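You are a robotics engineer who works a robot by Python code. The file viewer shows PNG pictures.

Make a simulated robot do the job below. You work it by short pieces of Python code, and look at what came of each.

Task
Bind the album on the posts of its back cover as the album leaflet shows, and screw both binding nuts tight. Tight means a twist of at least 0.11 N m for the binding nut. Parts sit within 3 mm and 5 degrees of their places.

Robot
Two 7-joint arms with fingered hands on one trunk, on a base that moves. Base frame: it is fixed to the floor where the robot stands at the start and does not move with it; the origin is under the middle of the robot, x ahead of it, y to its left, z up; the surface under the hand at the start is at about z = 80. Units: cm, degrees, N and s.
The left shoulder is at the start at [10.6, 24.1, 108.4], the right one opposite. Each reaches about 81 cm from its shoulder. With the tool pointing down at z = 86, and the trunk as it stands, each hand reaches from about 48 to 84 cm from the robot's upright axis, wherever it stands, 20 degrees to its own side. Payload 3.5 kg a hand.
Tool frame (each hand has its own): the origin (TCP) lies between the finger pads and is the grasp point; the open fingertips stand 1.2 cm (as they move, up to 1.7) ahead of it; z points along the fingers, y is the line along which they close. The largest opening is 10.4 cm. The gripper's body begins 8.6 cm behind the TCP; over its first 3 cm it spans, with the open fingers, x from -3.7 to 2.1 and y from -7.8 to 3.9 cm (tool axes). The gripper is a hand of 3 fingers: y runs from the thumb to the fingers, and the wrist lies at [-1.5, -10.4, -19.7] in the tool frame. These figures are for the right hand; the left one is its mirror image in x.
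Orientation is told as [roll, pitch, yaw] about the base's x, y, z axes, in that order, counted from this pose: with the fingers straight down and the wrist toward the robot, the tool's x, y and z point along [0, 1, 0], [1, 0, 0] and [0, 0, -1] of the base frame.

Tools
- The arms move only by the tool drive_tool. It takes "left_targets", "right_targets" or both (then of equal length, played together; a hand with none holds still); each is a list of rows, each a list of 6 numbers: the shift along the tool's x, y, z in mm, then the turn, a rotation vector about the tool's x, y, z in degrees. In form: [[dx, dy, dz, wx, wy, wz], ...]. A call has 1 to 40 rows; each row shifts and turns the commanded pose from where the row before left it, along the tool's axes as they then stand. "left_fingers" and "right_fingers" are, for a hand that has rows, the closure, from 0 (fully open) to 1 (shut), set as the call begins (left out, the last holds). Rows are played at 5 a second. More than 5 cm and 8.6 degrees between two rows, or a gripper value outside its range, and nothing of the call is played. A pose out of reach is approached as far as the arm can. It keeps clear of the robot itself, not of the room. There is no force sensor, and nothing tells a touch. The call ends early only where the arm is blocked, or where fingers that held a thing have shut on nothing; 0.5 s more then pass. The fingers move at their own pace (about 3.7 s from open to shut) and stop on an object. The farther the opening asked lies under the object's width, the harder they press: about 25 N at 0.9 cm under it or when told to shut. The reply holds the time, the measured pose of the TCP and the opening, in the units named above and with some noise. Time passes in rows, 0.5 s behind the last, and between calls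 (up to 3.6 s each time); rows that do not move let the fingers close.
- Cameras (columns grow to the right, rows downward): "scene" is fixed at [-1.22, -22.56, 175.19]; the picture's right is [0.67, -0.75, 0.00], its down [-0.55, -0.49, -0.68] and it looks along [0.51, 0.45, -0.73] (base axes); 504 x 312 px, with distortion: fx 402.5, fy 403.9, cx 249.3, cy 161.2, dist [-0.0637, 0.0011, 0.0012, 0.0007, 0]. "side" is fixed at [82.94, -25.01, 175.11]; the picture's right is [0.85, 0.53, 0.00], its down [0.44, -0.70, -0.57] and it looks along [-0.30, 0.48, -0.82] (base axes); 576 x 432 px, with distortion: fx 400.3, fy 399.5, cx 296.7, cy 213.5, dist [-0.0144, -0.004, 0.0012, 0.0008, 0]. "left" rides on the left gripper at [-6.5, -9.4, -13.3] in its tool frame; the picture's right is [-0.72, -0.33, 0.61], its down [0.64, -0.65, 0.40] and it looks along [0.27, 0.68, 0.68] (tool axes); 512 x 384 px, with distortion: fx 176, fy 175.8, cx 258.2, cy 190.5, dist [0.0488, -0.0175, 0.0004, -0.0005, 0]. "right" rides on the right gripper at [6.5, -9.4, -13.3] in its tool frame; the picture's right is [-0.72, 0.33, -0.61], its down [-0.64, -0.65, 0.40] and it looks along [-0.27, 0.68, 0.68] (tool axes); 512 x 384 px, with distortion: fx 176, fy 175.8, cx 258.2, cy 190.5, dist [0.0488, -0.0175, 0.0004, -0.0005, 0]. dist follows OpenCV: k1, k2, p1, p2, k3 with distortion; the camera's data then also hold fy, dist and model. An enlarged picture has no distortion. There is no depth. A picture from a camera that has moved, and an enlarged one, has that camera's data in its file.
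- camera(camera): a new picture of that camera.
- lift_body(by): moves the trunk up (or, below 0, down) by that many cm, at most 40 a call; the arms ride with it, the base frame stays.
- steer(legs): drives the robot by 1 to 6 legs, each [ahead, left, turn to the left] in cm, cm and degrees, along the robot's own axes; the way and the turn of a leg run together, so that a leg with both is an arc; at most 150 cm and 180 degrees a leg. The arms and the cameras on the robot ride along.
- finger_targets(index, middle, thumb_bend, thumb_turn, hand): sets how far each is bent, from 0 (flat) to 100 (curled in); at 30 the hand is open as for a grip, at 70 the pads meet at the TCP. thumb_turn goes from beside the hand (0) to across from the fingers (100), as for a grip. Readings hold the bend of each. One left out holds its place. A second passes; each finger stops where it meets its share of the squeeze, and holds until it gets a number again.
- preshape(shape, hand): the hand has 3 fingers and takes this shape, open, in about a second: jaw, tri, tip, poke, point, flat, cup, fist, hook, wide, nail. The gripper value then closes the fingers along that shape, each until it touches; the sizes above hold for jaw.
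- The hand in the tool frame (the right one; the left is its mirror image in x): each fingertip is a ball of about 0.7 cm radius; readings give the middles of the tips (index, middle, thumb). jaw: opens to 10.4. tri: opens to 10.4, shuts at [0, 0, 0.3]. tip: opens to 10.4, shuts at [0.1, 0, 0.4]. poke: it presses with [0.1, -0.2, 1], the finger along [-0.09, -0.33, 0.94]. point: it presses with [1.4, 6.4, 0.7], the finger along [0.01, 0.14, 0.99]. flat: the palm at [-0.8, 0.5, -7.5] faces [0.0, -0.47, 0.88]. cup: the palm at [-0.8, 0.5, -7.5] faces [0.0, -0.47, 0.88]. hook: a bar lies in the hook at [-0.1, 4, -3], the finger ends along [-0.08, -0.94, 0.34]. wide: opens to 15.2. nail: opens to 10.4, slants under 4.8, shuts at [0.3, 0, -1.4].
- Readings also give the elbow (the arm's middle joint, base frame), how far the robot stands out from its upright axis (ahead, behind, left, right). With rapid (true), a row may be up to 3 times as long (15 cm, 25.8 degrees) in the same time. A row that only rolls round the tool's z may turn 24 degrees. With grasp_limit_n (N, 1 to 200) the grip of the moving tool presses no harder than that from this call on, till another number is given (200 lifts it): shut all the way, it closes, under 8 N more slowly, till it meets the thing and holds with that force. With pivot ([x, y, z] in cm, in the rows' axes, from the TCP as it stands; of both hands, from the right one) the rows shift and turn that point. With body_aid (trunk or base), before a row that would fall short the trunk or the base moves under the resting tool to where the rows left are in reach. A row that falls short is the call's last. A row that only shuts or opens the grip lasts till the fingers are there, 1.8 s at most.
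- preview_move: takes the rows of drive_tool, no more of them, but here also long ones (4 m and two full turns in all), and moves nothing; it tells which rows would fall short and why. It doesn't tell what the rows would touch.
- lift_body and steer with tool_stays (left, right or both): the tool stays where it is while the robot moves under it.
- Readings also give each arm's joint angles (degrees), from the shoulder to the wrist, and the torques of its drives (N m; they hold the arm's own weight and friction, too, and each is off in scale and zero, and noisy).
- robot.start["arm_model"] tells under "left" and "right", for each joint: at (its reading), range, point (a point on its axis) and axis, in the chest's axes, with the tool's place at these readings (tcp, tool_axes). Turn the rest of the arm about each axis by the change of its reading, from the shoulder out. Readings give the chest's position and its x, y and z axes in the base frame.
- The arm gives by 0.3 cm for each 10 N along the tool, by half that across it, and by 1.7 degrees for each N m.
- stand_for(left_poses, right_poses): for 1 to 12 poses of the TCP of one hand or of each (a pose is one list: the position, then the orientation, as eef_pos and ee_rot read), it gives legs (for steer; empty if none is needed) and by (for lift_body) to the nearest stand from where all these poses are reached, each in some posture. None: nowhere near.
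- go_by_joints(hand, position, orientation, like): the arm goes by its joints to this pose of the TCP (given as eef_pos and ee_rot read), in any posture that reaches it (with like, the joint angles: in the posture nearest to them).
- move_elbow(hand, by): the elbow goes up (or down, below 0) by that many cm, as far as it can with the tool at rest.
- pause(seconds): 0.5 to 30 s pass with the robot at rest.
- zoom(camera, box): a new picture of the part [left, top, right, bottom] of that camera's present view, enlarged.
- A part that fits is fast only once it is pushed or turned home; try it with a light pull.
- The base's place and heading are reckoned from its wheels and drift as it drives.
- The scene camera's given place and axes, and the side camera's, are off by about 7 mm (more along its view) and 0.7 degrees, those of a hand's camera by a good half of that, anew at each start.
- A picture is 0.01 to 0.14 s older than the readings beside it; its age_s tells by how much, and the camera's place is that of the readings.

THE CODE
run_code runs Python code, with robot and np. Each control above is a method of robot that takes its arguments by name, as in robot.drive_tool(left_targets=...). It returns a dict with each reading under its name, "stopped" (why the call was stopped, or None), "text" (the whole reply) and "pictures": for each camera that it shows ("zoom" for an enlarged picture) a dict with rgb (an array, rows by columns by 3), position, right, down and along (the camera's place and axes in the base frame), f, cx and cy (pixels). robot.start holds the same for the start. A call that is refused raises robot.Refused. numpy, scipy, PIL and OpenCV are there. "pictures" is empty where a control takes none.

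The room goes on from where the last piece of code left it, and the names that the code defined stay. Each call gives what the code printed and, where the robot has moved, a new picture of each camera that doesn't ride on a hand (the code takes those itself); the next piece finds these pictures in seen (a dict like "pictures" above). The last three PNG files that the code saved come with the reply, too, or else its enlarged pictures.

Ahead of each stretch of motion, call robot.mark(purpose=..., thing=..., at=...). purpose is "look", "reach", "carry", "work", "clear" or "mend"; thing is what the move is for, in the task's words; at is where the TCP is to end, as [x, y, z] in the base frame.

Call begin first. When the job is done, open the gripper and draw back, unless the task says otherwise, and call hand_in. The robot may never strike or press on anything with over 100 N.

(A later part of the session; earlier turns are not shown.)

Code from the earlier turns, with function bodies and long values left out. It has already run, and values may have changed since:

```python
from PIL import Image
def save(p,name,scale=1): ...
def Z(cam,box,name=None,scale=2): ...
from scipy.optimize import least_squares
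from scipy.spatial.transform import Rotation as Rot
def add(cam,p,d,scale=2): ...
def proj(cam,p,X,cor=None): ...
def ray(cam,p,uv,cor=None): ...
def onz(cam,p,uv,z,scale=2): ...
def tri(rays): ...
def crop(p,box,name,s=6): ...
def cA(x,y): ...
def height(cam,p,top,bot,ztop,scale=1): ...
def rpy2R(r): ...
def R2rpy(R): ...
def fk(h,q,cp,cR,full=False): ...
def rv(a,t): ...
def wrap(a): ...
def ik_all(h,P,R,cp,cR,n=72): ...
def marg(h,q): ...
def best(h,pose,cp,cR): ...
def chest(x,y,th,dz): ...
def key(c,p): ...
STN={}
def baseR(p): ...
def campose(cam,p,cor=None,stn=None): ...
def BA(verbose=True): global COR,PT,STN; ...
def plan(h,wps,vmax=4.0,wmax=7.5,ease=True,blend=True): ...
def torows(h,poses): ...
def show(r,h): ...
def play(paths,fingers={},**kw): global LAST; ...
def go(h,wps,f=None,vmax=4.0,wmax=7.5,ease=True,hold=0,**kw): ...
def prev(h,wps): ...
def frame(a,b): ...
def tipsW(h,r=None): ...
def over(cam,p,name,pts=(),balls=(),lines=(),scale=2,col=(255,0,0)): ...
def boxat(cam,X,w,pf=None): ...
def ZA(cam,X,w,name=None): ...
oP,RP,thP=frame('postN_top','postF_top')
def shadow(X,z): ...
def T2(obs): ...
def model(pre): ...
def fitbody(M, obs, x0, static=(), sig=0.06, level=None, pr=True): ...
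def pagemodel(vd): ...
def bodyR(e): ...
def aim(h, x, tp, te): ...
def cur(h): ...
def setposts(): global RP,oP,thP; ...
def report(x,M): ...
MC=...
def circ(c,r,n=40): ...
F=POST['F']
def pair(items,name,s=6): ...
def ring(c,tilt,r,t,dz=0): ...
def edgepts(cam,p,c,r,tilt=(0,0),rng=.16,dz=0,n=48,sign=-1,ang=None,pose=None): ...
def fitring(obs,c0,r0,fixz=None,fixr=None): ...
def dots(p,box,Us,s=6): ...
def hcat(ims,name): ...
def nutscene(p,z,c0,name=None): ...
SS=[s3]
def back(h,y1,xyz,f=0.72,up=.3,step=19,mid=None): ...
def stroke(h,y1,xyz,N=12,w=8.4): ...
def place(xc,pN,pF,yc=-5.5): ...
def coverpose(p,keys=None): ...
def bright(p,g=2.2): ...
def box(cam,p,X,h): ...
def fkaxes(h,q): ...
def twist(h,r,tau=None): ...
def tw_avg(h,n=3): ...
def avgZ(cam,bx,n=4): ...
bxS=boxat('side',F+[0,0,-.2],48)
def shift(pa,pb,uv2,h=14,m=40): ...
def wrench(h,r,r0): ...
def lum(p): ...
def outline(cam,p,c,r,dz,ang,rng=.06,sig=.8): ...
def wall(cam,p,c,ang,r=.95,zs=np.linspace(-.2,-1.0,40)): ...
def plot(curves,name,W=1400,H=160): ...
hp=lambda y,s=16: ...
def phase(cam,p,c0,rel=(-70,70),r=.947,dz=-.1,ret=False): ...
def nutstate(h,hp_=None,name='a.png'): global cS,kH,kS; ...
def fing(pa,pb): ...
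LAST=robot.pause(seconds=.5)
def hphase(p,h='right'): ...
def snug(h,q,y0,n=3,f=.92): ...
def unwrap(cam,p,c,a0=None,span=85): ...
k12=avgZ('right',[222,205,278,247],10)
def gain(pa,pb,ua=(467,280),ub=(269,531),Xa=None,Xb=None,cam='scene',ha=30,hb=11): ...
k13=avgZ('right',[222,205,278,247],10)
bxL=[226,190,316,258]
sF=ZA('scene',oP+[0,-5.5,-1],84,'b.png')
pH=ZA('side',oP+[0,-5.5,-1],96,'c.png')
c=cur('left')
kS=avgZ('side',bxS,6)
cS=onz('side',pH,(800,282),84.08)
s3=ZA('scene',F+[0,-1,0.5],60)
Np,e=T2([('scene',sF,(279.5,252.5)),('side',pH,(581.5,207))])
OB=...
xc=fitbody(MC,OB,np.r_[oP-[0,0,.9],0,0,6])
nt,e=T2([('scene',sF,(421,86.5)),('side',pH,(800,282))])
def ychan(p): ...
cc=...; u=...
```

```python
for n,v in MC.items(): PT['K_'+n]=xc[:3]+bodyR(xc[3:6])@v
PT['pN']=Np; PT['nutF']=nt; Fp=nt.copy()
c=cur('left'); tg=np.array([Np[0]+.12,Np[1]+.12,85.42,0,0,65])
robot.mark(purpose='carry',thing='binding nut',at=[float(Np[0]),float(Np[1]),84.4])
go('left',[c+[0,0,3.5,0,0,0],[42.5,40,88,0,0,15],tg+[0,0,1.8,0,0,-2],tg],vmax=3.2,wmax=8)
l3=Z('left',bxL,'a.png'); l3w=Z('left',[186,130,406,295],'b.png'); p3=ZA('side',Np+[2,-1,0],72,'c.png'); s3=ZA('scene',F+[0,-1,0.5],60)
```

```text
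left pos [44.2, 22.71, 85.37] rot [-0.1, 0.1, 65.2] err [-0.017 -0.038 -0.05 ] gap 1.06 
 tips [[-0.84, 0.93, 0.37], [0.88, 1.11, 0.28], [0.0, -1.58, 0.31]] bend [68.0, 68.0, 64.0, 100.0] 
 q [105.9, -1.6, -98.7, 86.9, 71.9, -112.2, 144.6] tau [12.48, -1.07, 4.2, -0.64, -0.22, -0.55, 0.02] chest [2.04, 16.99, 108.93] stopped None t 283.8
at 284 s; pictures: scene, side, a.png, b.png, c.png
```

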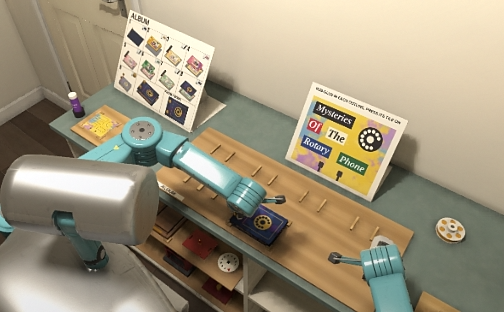

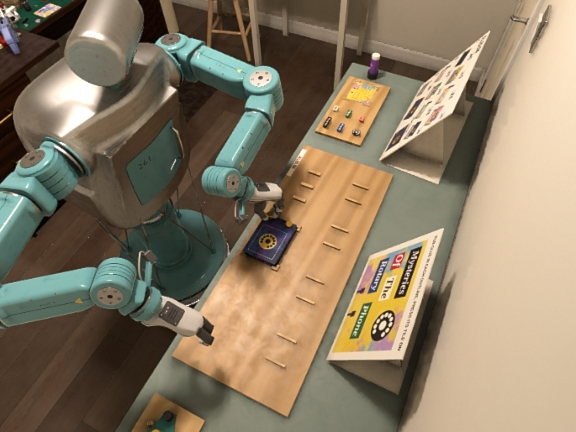

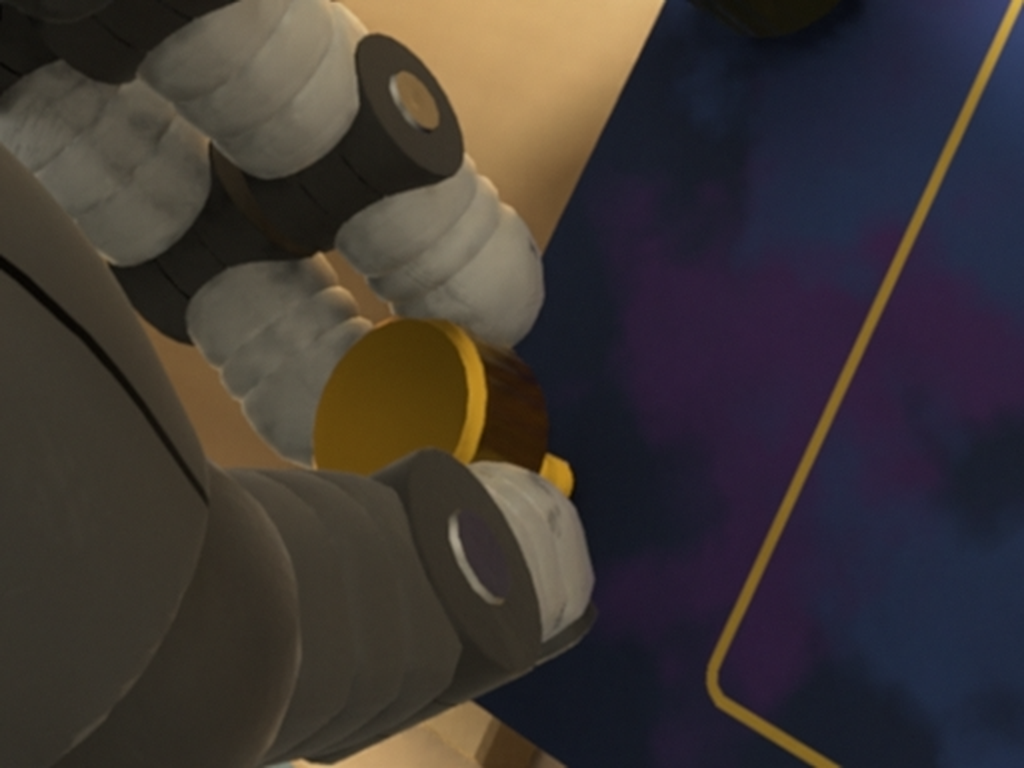

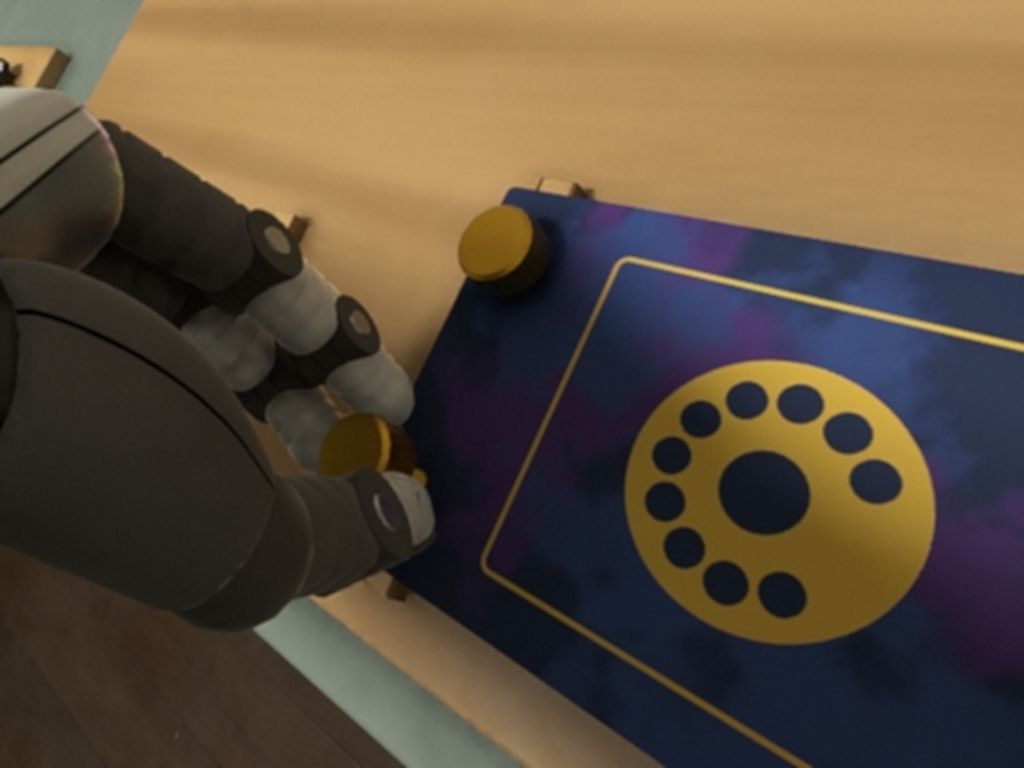

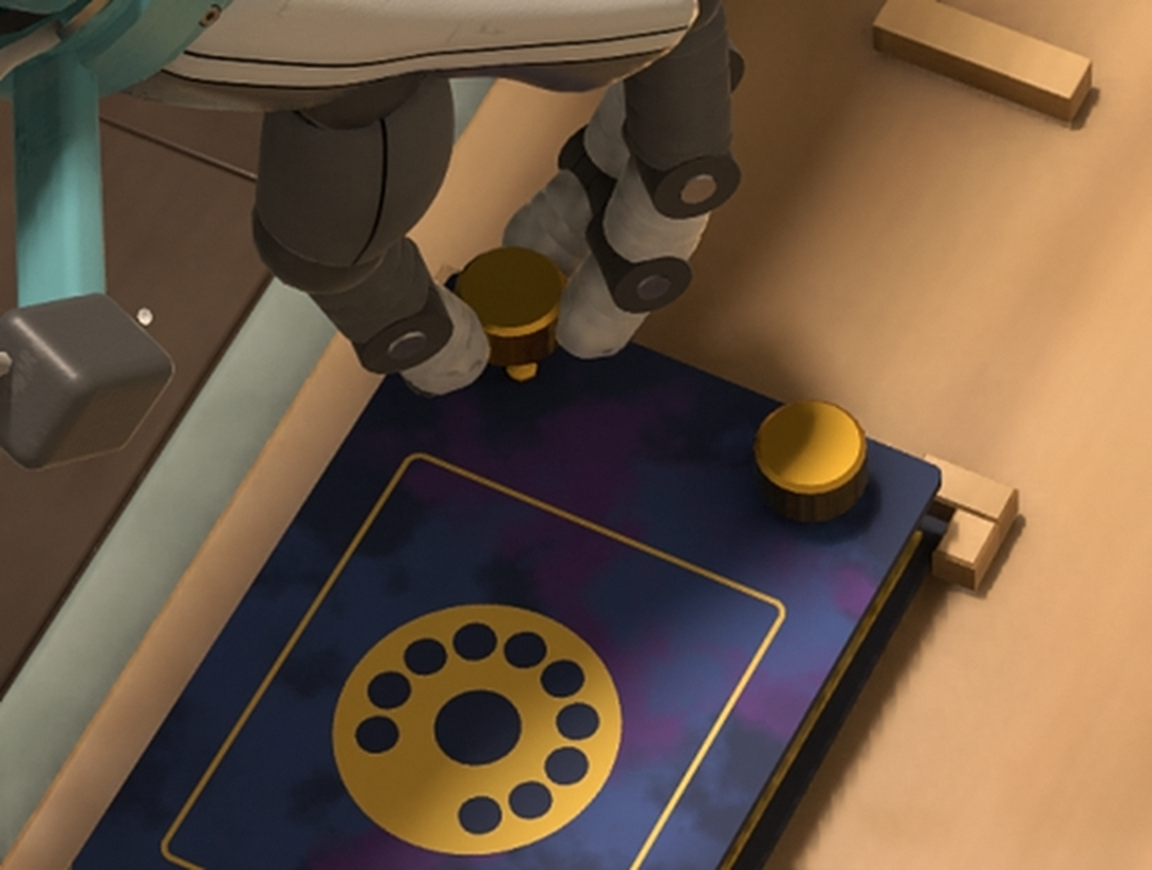

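```python
def station(cam,p,d,sig=.2):
    STN.pop(key(cam,p),None); o0,Rc=campose(cam,p)
    def res(s):
        o=o0+s[:3]; R_=Rot.from_rotvec(np.radians(s[3:])).as_matrix()@Rc; r=[]
        for n,uv in d.items(): q=(PT[n]-o)@R_; r+=list((p['f']*q[:2]/q[2]+[p['cx'],p['cy']]-np.array(uv)/2)/.5)
        return np.r_[r,s/[sig,sig,sig,.15,.15,.15]]
    s=least_squares(res,np.zeros(6)); STN[key(cam,p)]=s.x; print('stn',s.x,s.fun.round(1))
station('left',l3w,dict(K_fNL=(484,567),K_fFL=(623,261),K_d1=(782,595),K_d10=(875.5,481.5),K_dial=(764,492.5),nutF=(495,241.5)))
print(T2([('side',p3,(510.5,289)),('left',l3,(392,411))]),onz('side',p3,(510.5,289),85.35),onz('left',l3,(392,411),85.35),Np)
L=[circ(Np+[0,0,1.62],.847),circ(Np+[0,0,.55],.95),circ(Np-[0,0,.9],.26),circ(Np,.15)]
over('left',l3,'a.png',lines=L); over('side',p3,'b.png',lines=L)
```

```text
stn [ 0.085 -0.178 -0.019  0.035 -0.099 -0.17 ] [ 1.6 -1.8  2.4 -0.1 -0.1  0.2 -0.4  1.4  0.   0.2 -3.5 -0.3  0.4 -0.9 -0.1  0.2 -0.7 -1.1]
(array([44.161, 22.459, 85.566]), [0.022, 0.022]) [44.085 22.556 85.35 ] [44.111 22.669 85.35 ] [44.097 22.628 83.743]
at 284 s; pictures: a.png, b.png
```

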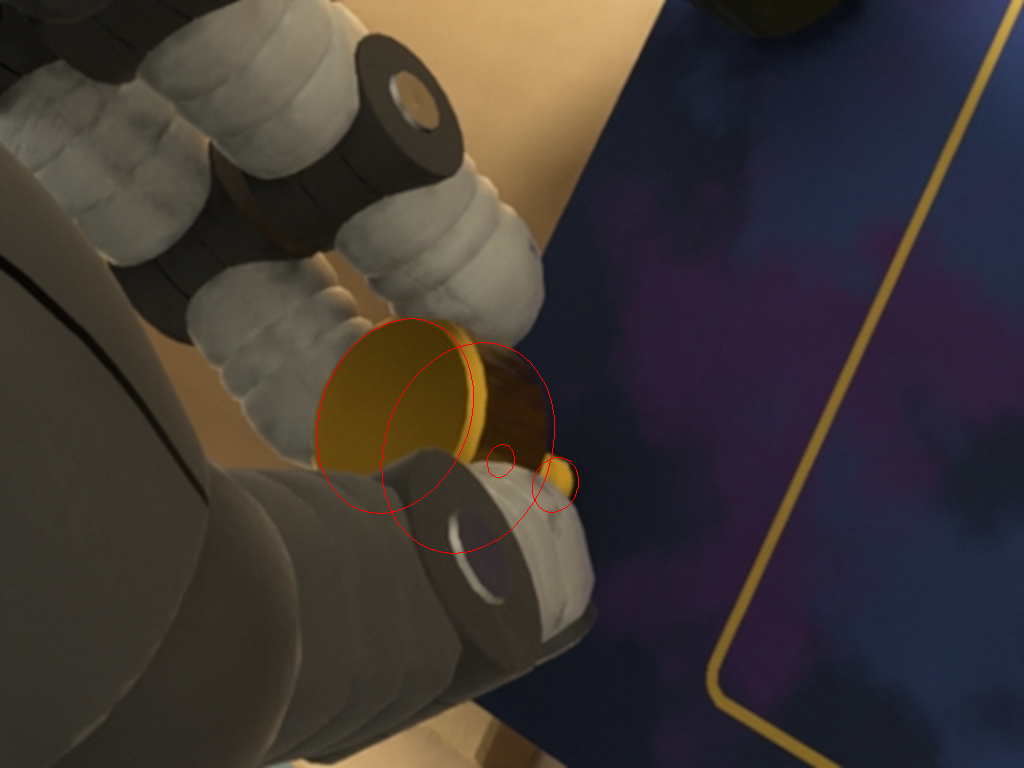

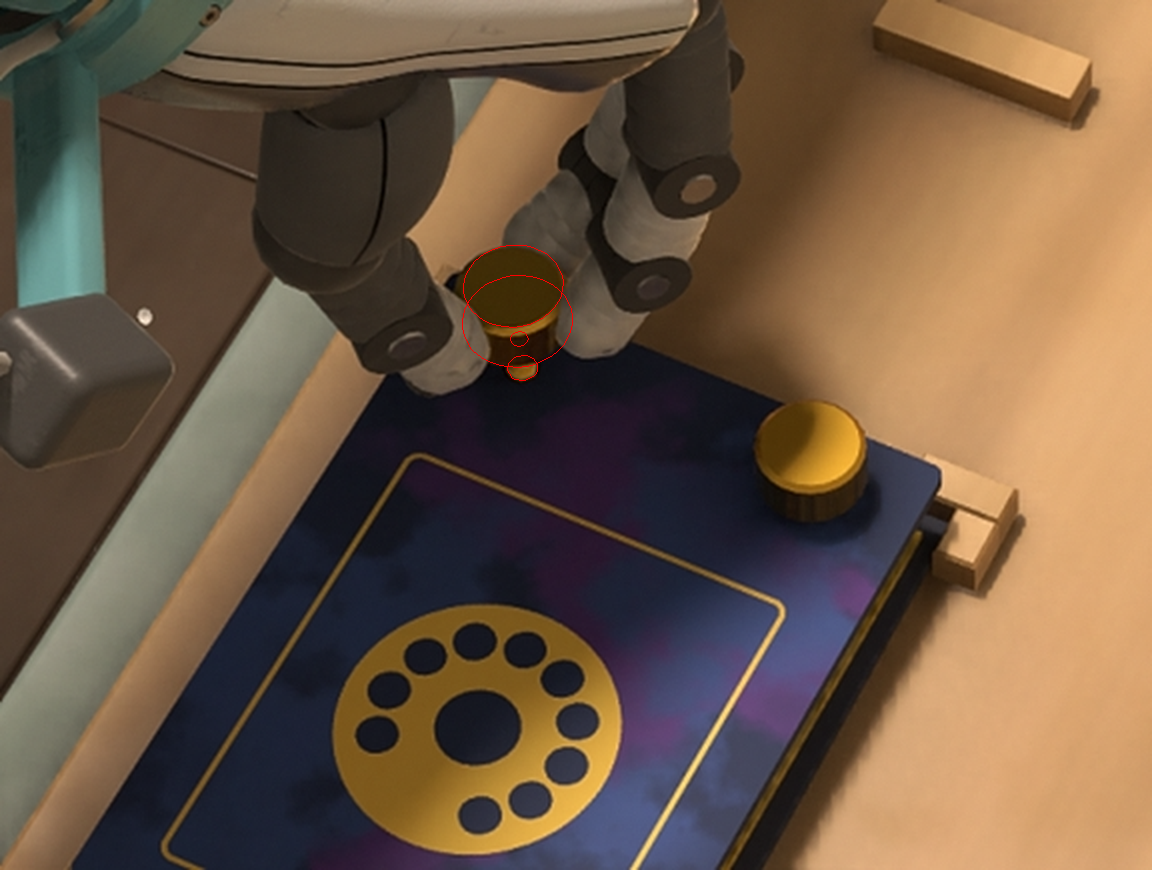

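```python
c=cur('left'); hov=dict(LAST)
play({'left':[c+[.01,.03,-dz,0,0,0] for dz in (.2,.5,.8,1.0)]}); on=dict(LAST)
l4=Z('left',bxL,'a.png'); p4=ZA('side',Np+[2,-1,0],72,'c.png'); print(wrench('left',on,hov)[0]); print(shift(l3,l4,(430,370),25,m=60),shift(p3,p4,(512,305),(18,18),m=100))
```

```text
left pos [44.1, 22.75, 84.36] rot [-0.1, 0.1, 65.2] err [-0.127 -0.028 -0.06 ] gap 1.06 
 tips [[-0.84, 0.93, 0.37], [0.88, 1.11, 0.28], [0.0, -1.58, 0.31]] bend [68.0, 68.0, 64.0, 100.0] 
 q [104.9, -1.7, -99.3, 86.5, 71.1, -111.6, 144.7] tau [12.64, -0.47, 4.14, -0.11, -0.33, -0.3, 0.0] chest [2.04, 17.0, 108.93] stopped None t 285.0
[-0.846 -0.055  0.718  0.01  -0.012  0.076]
(array([-0.189, -1.48 ]), 0.9940186142921448) (array([ 6.559, 27.668]), 0.989008903503418)
at 285 s; pictures: scene, side, a.png, c.png
```

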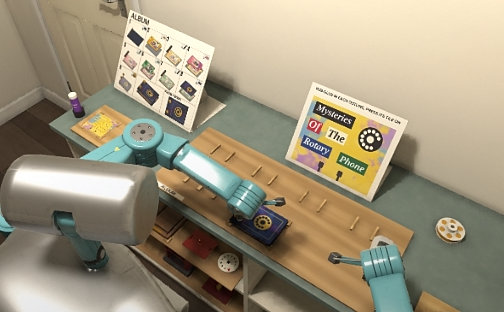

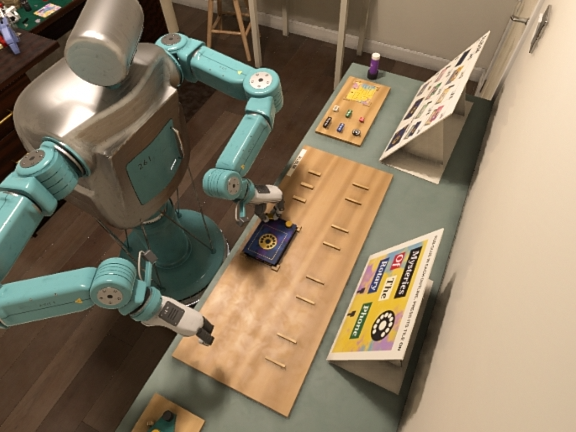

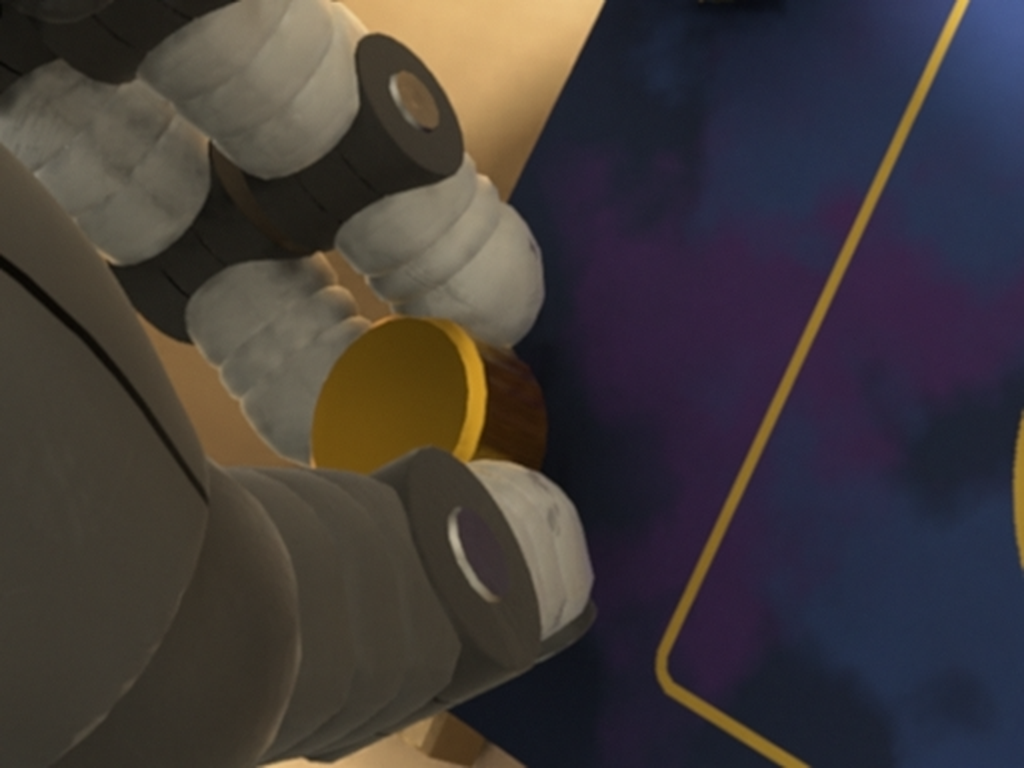

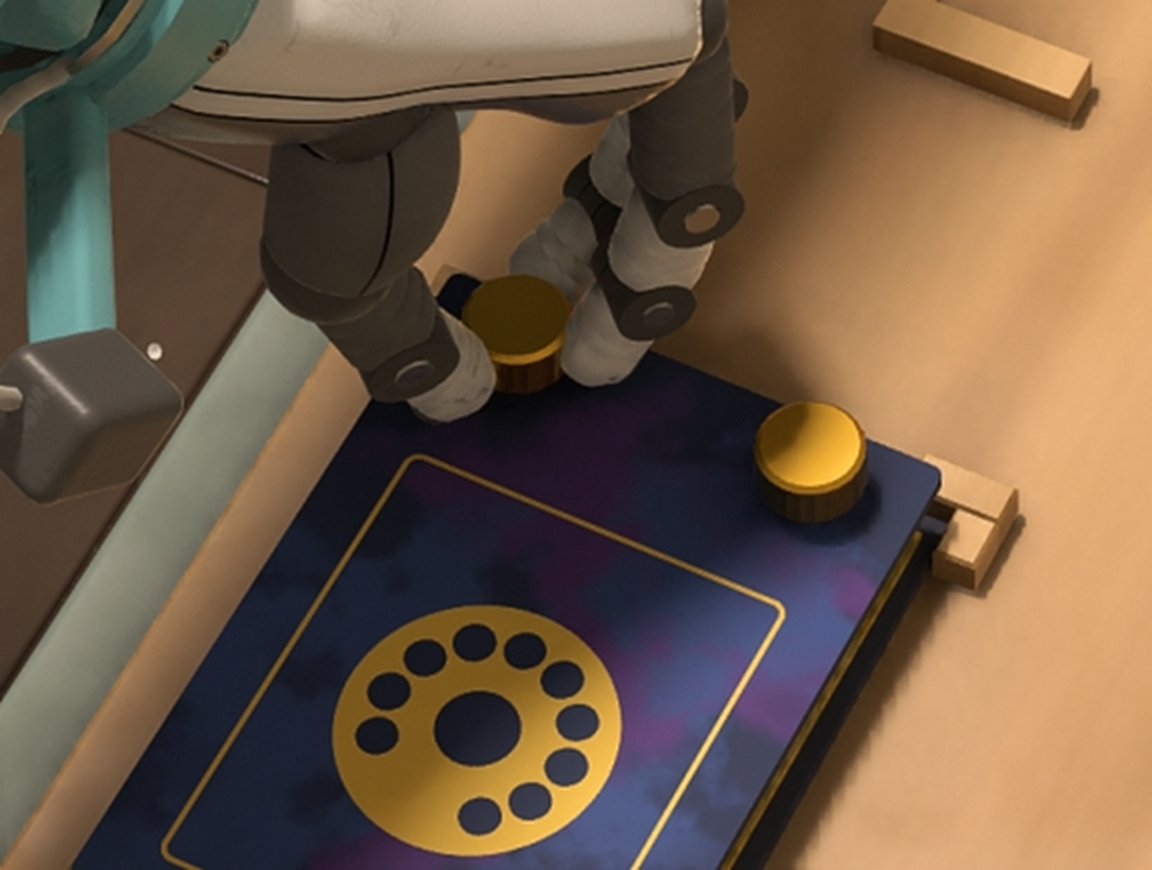

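```python
c=cur('left')
robot.mark(purpose='work',thing='binding nut',at=[float(Np[0]),float(Np[1]),84.1])
play({'left':[c+[0,0,-dz,0,0,0] for dz in (.2,.4)]}); pr1=dict(LAST); l5=Z('left',bxL); p5=ZA('side',Np+[2,-1,0],72)
LAST=robot.pause(seconds=.5); show(LAST,'left'); l6=Z('left',bxL,'a.png'); p6=ZA('side',Np+[2,-1,0],72,'c.png')
for r_ in (pr1,LAST): print(wrench('left',r_,on)[0])
g=lambda p:{'rgb':np.repeat(p['rgb'].mean(2,keepdims=True),3,2)}
for a,b in ((l4,l5),(l5,l6)): print('hand nut',shift(a,b,(430,370),25,m=80),'thumb',shift(g(a),g(b),(480,560),25,m=80),'index',shift(g(a),g(b),(440,240),25,m=80))
for a,b in ((p4,p5),(p5,p6)): print('side nut',shift(a,b,(525,345),(14,18),m=60),'thumb',shift(g(a),g(b),(415,373),14,m=60),'index',shift(g(a),g(b),(657,314),14,m=60),'palm',shift(g(a),g(b),(600,80),16,m=60))
```

```text
left pos [44.14, 22.72, 84.26] rot [-0.1, 0.0, 65.2] err [-0.087 -0.058  0.24 ] gap 1.06 
 tips [[-0.95, 0.92, 0.4], [0.88, 1.05, 0.35], [0.0, -1.42, 0.29]] bend [69.0, 68.0, 65.0, 100.0] 
 q [104.6, -1.9, -99.5, 86.3, 70.7, -111.5, 144.7] tau [10.6, -2.05, 3.49, 0.19, -0.14, 0.46, 0.03] chest [1.95, 16.98, 109.02] stopped None t 285.6
left pos [44.14, 22.72, 84.25] rot [-0.1, 0.0, 65.2] err [-0.087 -0.058  0.23 ] gap 1.06 
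 tips [[-0.95, 0.92, 0.4], [0.88, 1.05, 0.35], [0.0, -1.42, 0.29]] bend [69.0, 68.0, 65.0, 100.0] 
 q [104.6, -1.9, -99.5, 86.3, 70.7, -111.6, 144.8] tau [11.07, -1.63, 3.62, 0.01, -0.01, 0.6, 0.0] chest [1.97, 16.98, 109.01] stopped None t 286.1
[-1.376 -1.74   4.723 -0.027 -0.01  -0.032]
[-1.409 -2.123  4.717  0.     0.005 -0.03 ]
hand nut (array([-8.142,  0.531]), 0.9970052242279053) thumb (array([-2.013,  0.163]), 0.9959734082221985) index (array([0.056, 2.412]), 0.9891869425773621)
hand nut (array([-1.057, -1.645]), 0.9983054995536804) thumb (array([-0.437, -1.194]), 0.9979463219642639) index (array([ 0.207, -0.276]), 0.9973093867301941)
side nut (array([-0.563,  2.98 ]), 0.991971492767334) thumb (array([1.539, 6.06 ]), 0.9863554835319519) index (array([-0.839,  6.993]), 0.9590846300125122) palm (array([-2.634,  7.935]), 0.9929078817367554)
side nut (array([-0.014,  0.017]), 0.9975878000259399) thumb (array([-0.242,  0.354]), 0.9894373416900635) index (array([-0.313,  0.564]), 0.9875469207763672) palm (array([4.062, 0.05 ]), 0.9963117837905884)
at 286 s; pictures: scene, side, a.png, c.png
```

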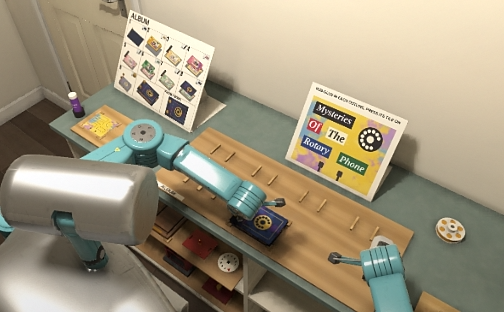

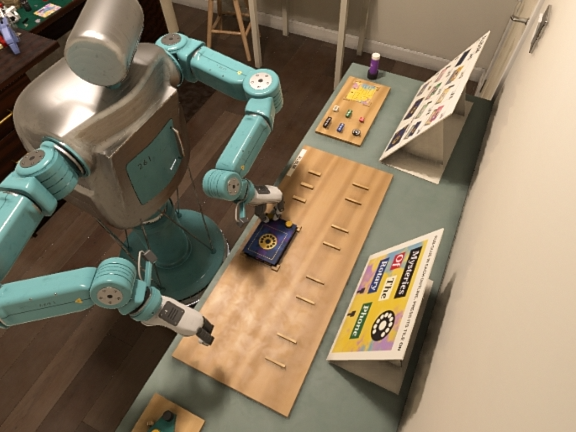

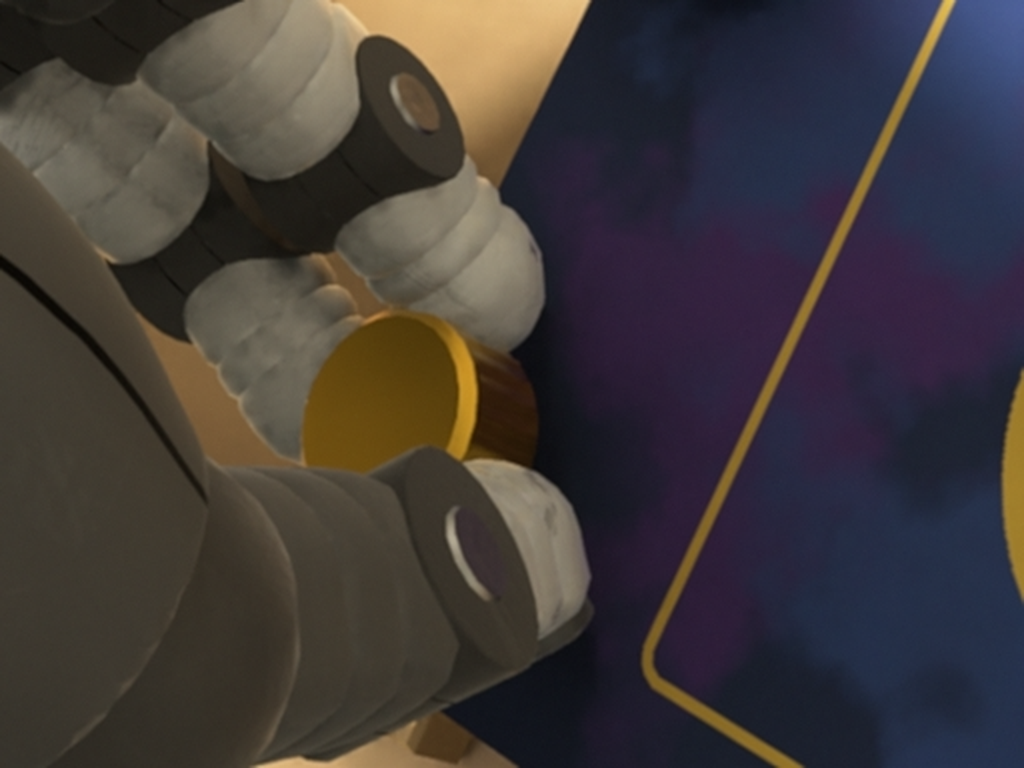

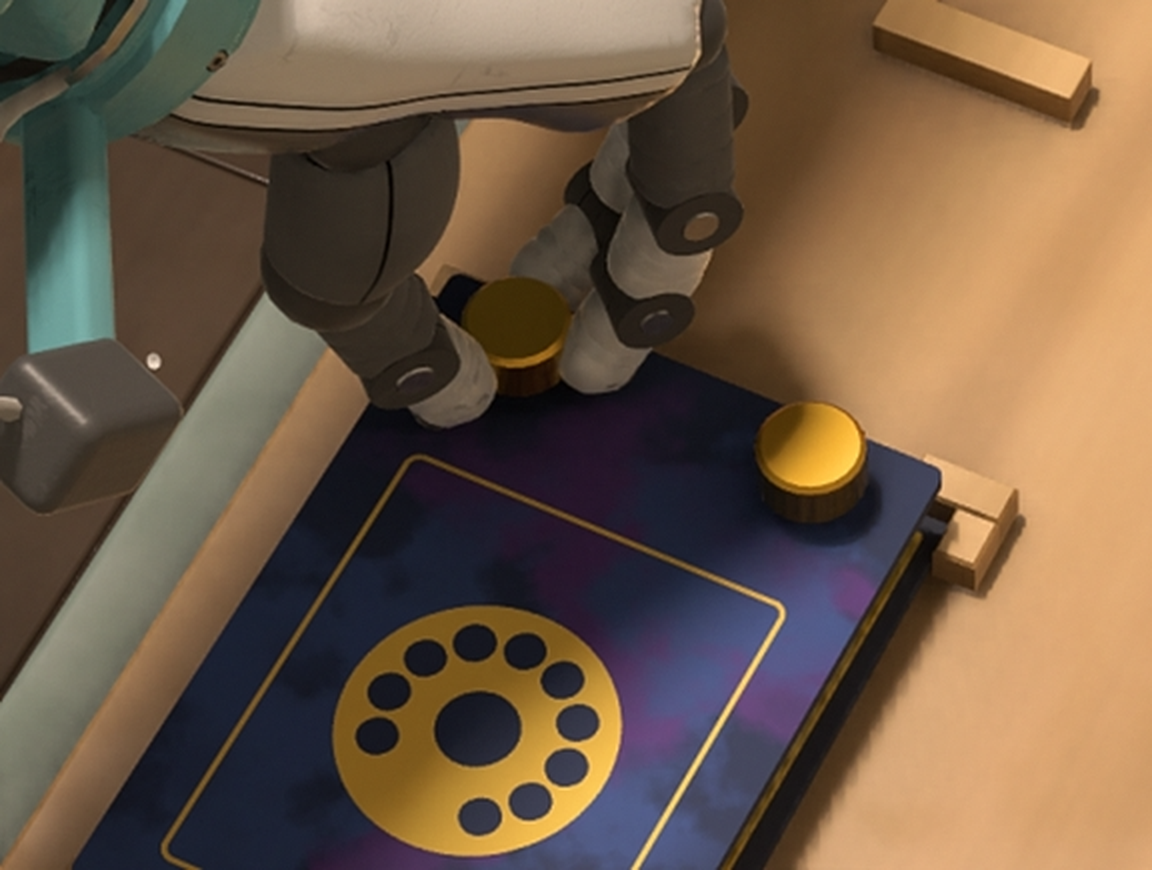

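```python
go('left',[[44.22,22.74,84.14,0,0,45],[44.22,22.68,84.16,0,0,-60],[44.2,22.66,84.16,0,0,-143]],wmax=8.4)
l3=Z('left',bxL,'a.png'); pH=ZA('side',oP+[0,-5.5,-1],96,'b.png'); sN=ZA('scene',Np+[2,0,0],60,'c.png')
```

```text
left pos [44.1, 22.73, 84.22] rot [0.2, 0.0, -142.7] err [-0.1   0.07  0.06] gap 1.09 
 tips [[-0.89, 0.92, 0.4], [0.97, 1.04, 0.42], [-0.11, -1.34, 0.18]] bend [68.0, 68.0, 64.0, 100.0] 
 q [99.8, 6.4, -92.4, 56.2, 124.8, -91.7, -100.0] tau [14.98, -2.24, 3.88, 0.37, 0.78, 0.74, -0.19] chest [1.97, 16.99, 109.03] stopped None t 291.9
at 292 s; pictures: scene, side, a.png, b.png, c.png
```

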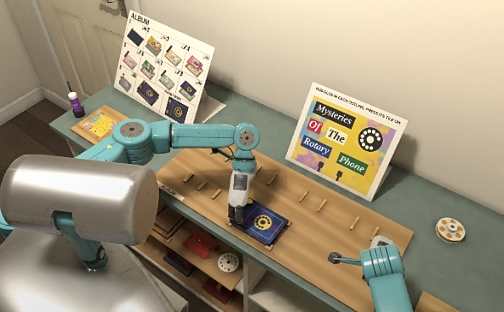

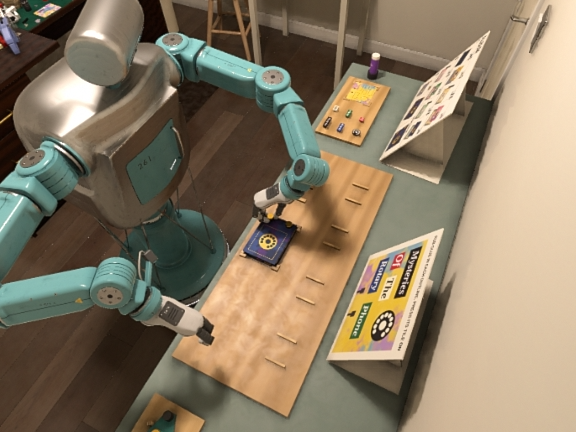

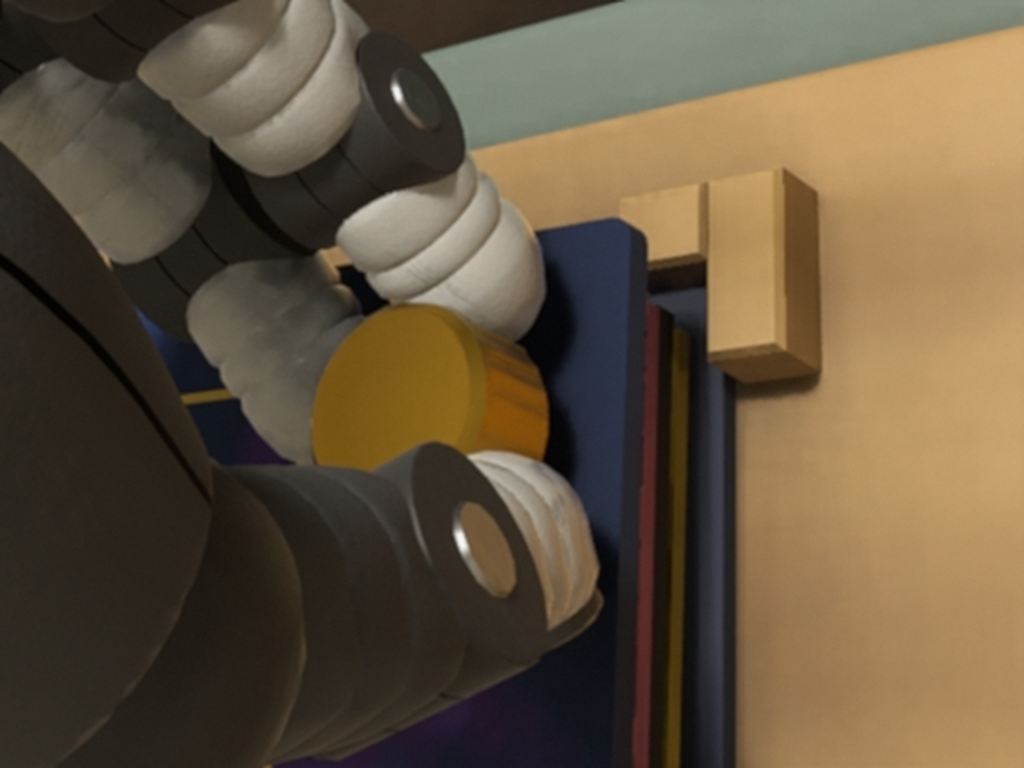

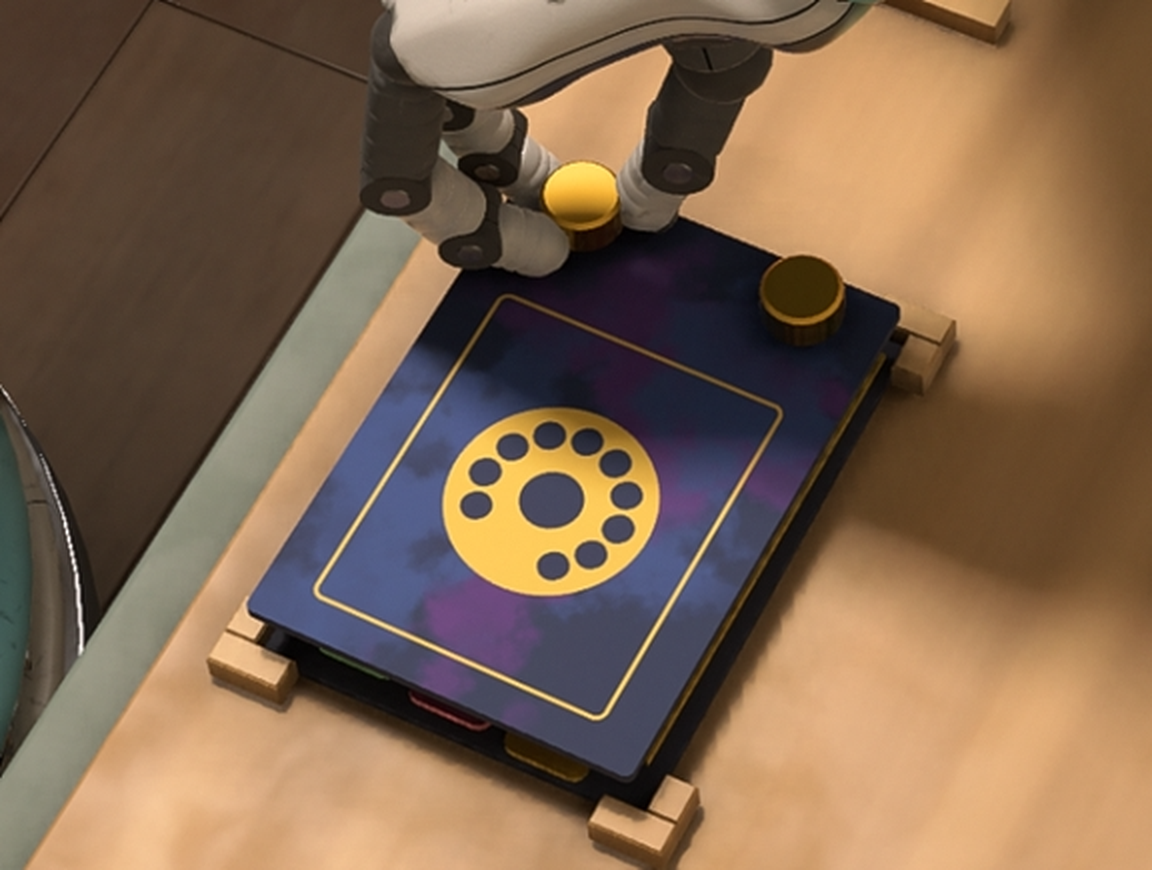

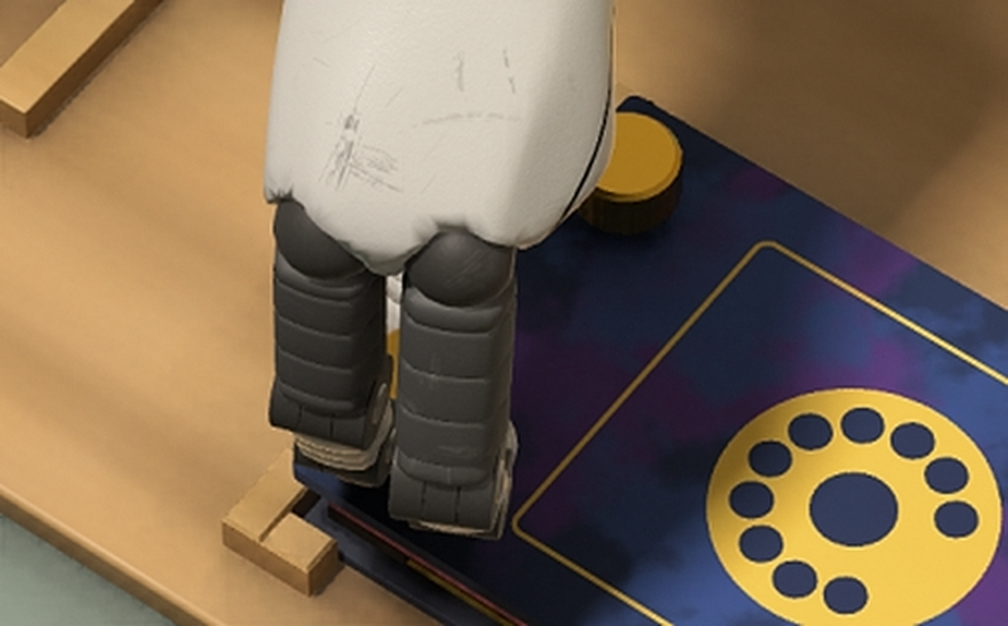

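```python
back('left',65,[44.22,22.72,84.2],mid=(44.2,22.68),up=.3,step=21)
bxB=boxat('side',Np+[2.8,-1.5,0],66); PS=[]; LS=[]
def meas2(name='a.png'):
    p=avgZ('side',bxB,3); l=avgZ('left',bxL,2); PS.append(p); LS.append(l)
    phF,cF=phase('side',p,[49.6,23.33,84.05],(-70,70),ret=True)
    global zN
    phN,cN=phase('side',p,[44.08,22.68,zN],(-45,55),ret=True)
    cv=coverpose(Z('side',bxP)); th=np.radians(cv[5]+.55); Q=cF[:2]-5.595*np.array([np.cos(th),np.sin(th)])
    o,d=ray('side',p,proj('side',p,cN)); t=(Q-o[:2])@d[:2]/(d[:2]@d[:2]); X=o+t*d; zN=X[2]
    print('N',X,'miss',(X[:2]-Q).round(3),'phaseN',phN,'F',cF,phF)
    u=proj('side',p,cN).astype(int); hcat([Image.fromarray(l['rgb']).crop([60,60,360,360]).resize((600,600)),Image.fromarray(p['rgb']).crop([u[0]-70,u[1]-70,u[0]+230,u[1]+130]).resize((900,600))],name)
bxP=boxat('side',oP+[0,-5.5,-1],96); zN=84.33
meas2()
```

```text
left pos [44.14, 22.67, 84.18] rot [0.0, 0.1, 65.6] err [-0.08 -0.05 -0.02] gap 3.04 
 tips [[-0.82, 2.1, 0.41], [0.8, 2.18, 0.43], [-0.02, -2.24, 0.31]] bend [59.0, 59.0, 58.0, 100.0] 
 q [106.6, -2.2, -101.6, 86.3, 73.3, -109.6, 145.7] tau [12.64, -0.93, 3.91, -0.57, -0.27, -0.48, 0.01] chest [2.13, 16.96, 108.74] stopped None t 296.0
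['fFL', 'fNR', 'fFR', 'd1', 'd10'] 0.00846021843782685
N [44.06  22.749 84.119] miss [0.032 0.026] phaseN (1.2, 0.0031, 0.0009) F [49.586 23.368 84.05 ] (3.1, 0.0014, 0.004)
at 296 s; pictures: scene, side, a.png
```

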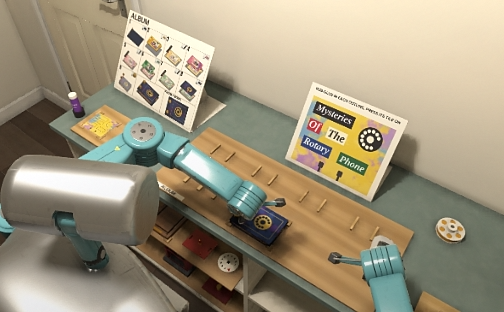

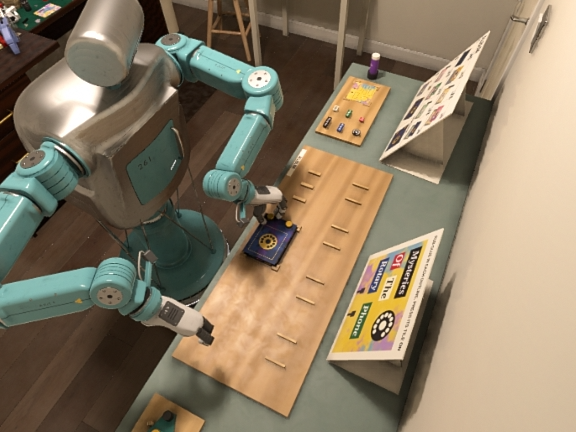

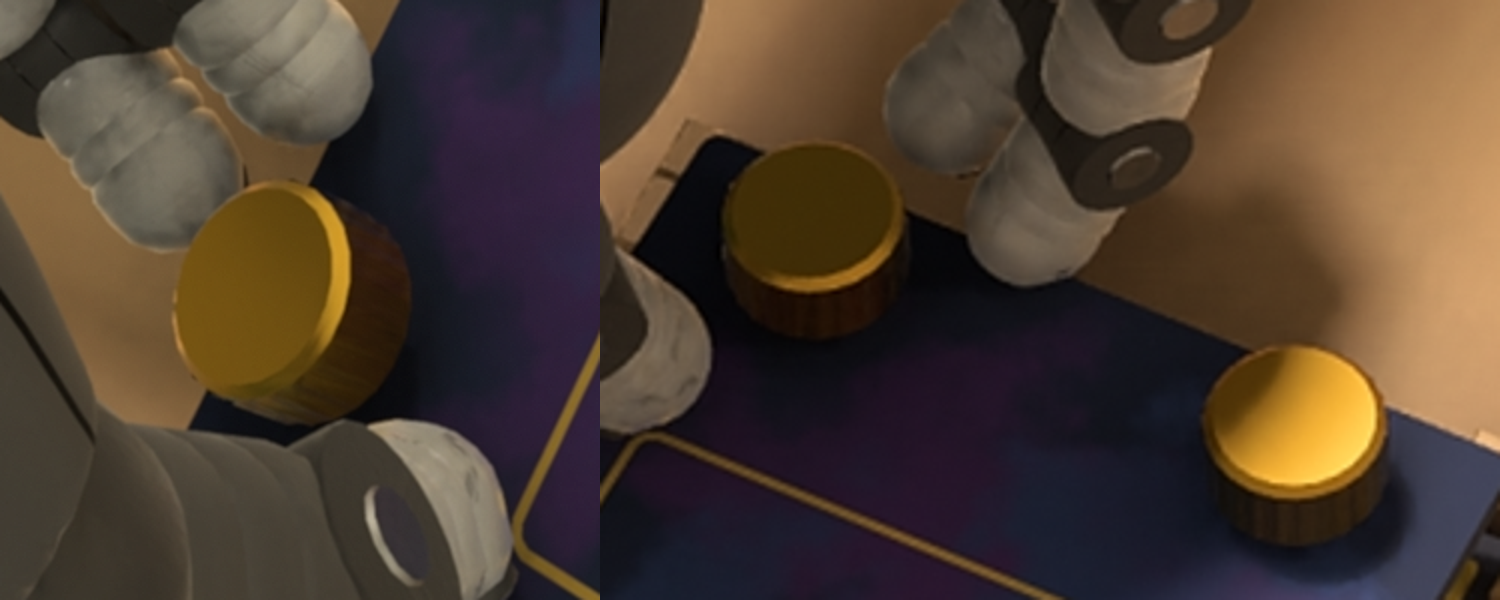

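```python
pB=p3; bxB=boxat('side',Np+[2,-1,0],72); FB=[(415,457),(782,609),(377,734),(479.5,816),(475,640),(577,720),(165,850)]; PS=[]
def meas2(name='a.png'):
    global zN,cN
    p=avgZ('side',bxB,3); l=avgZ('left',bxL,2); PS.append(p); LS.append(l); A=[];B=[]
    for u in FB:
        try: s,m=shift(pB,p,u,8 if u[1]>800 else 13,m=24)
        except Exception: continue
        if m>.9: A.append(onz('side',pB,u,82.8)[:2]); B.append(onz('side',p,np.array(u)+s,82.8)[:2])
    A=np.array(A);B=np.array(B); a=A-A.mean(0); b=B-B.mean(0); th=np.arctan2((a[:,0]*b[:,1]-a[:,1]*b[:,0]).sum(),(a*b).sum())
    Q=bodyR([0,0,np.degrees(th)])[:2,:2]@(Np[:2]-A.mean(0))+B.mean(0)
    phN,cN=phase('side',p,[*Q,zN],(-45,55),ret=True)
    o,d=ray('side',p,proj('side',p,cN)); t=(Q-o[:2])@d[:2]/(d[:2]@d[:2]); X=o+t*d; zN=X[2]; cN=X
    s=shift(LS[0],l,(385,410),40,m=100)[0]; uv=np.array((373,410))+s
    print('N',X,'miss',(X[:2]-Q).round(3),len(A),'twist',np.degrees(th).round(2),'phase',phN,'hand',uv.round(),phase('left',l,onz('left',l,uv,zN),(-40,50)))
    u=proj('side',p,cN).astype(int); hcat([Image.fromarray(l['rgb']).crop([60,60,360,360]).resize((600,600)),Image.fromarray(p['rgb']).crop([u[0]-70,u[1]-70,u[0]+230,u[1]+130]).resize((900,600))],name)
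zN=84.33; meas2()
def strokeL(y1,xyz,f=.9,step=12):
    c=cur('left'); y0=c[5]-6; n=int(np.ceil((y0-y1)/step+.6)); v=np.ones(n); v[-1]=.4; s=np.cumsum(v)/v.sum()
    r=play({'left':[c,np.r_[xyz,0,0,y0]]+[np.r_[xyz,0,0,y0+(y1-y0)*t] for t in s]},{'left':f},grasp_limit_n=25); print('twist',round(twist('left',r)[0],3)); return r
strokeL(-143,[44.2,22.66,84.1])
l3=Z('left',bxL,'b.png'); pH=ZA('side',oP+[0,-5.5,-1],96,'c.png')
```

```text
N [44.152 22.615 84.372] miss [-0.007 -0.006] 6 twist -0.09 phase (1.8, 0.0032, 0.0016) hand [373. 410.] (1.2, 0.0026, 0.0009)
left pos [44.27, 22.64, 84.01] rot [0.4, 0.0, -142.5] err [ 0.07 -0.02 -0.09] gap 1.34 
 tips [[-0.89, 1.29, 0.31], [0.84, 1.07, 0.26], [0.01, -1.35, 0.22]] bend [67.0, 67.0, 64.0, 100.0] 
 q [99.6, 6.8, -92.5, 56.7, 124.8, -91.0, -100.1] tau [15.05, -2.4, 4.87, -0.11, 0.75, 0.65, -0.17] chest [1.99, 16.97, 109.05] stopped None t 301.2
twist 0.1
at 301 s; pictures: scene, side, a.png, b.png, c.png
```

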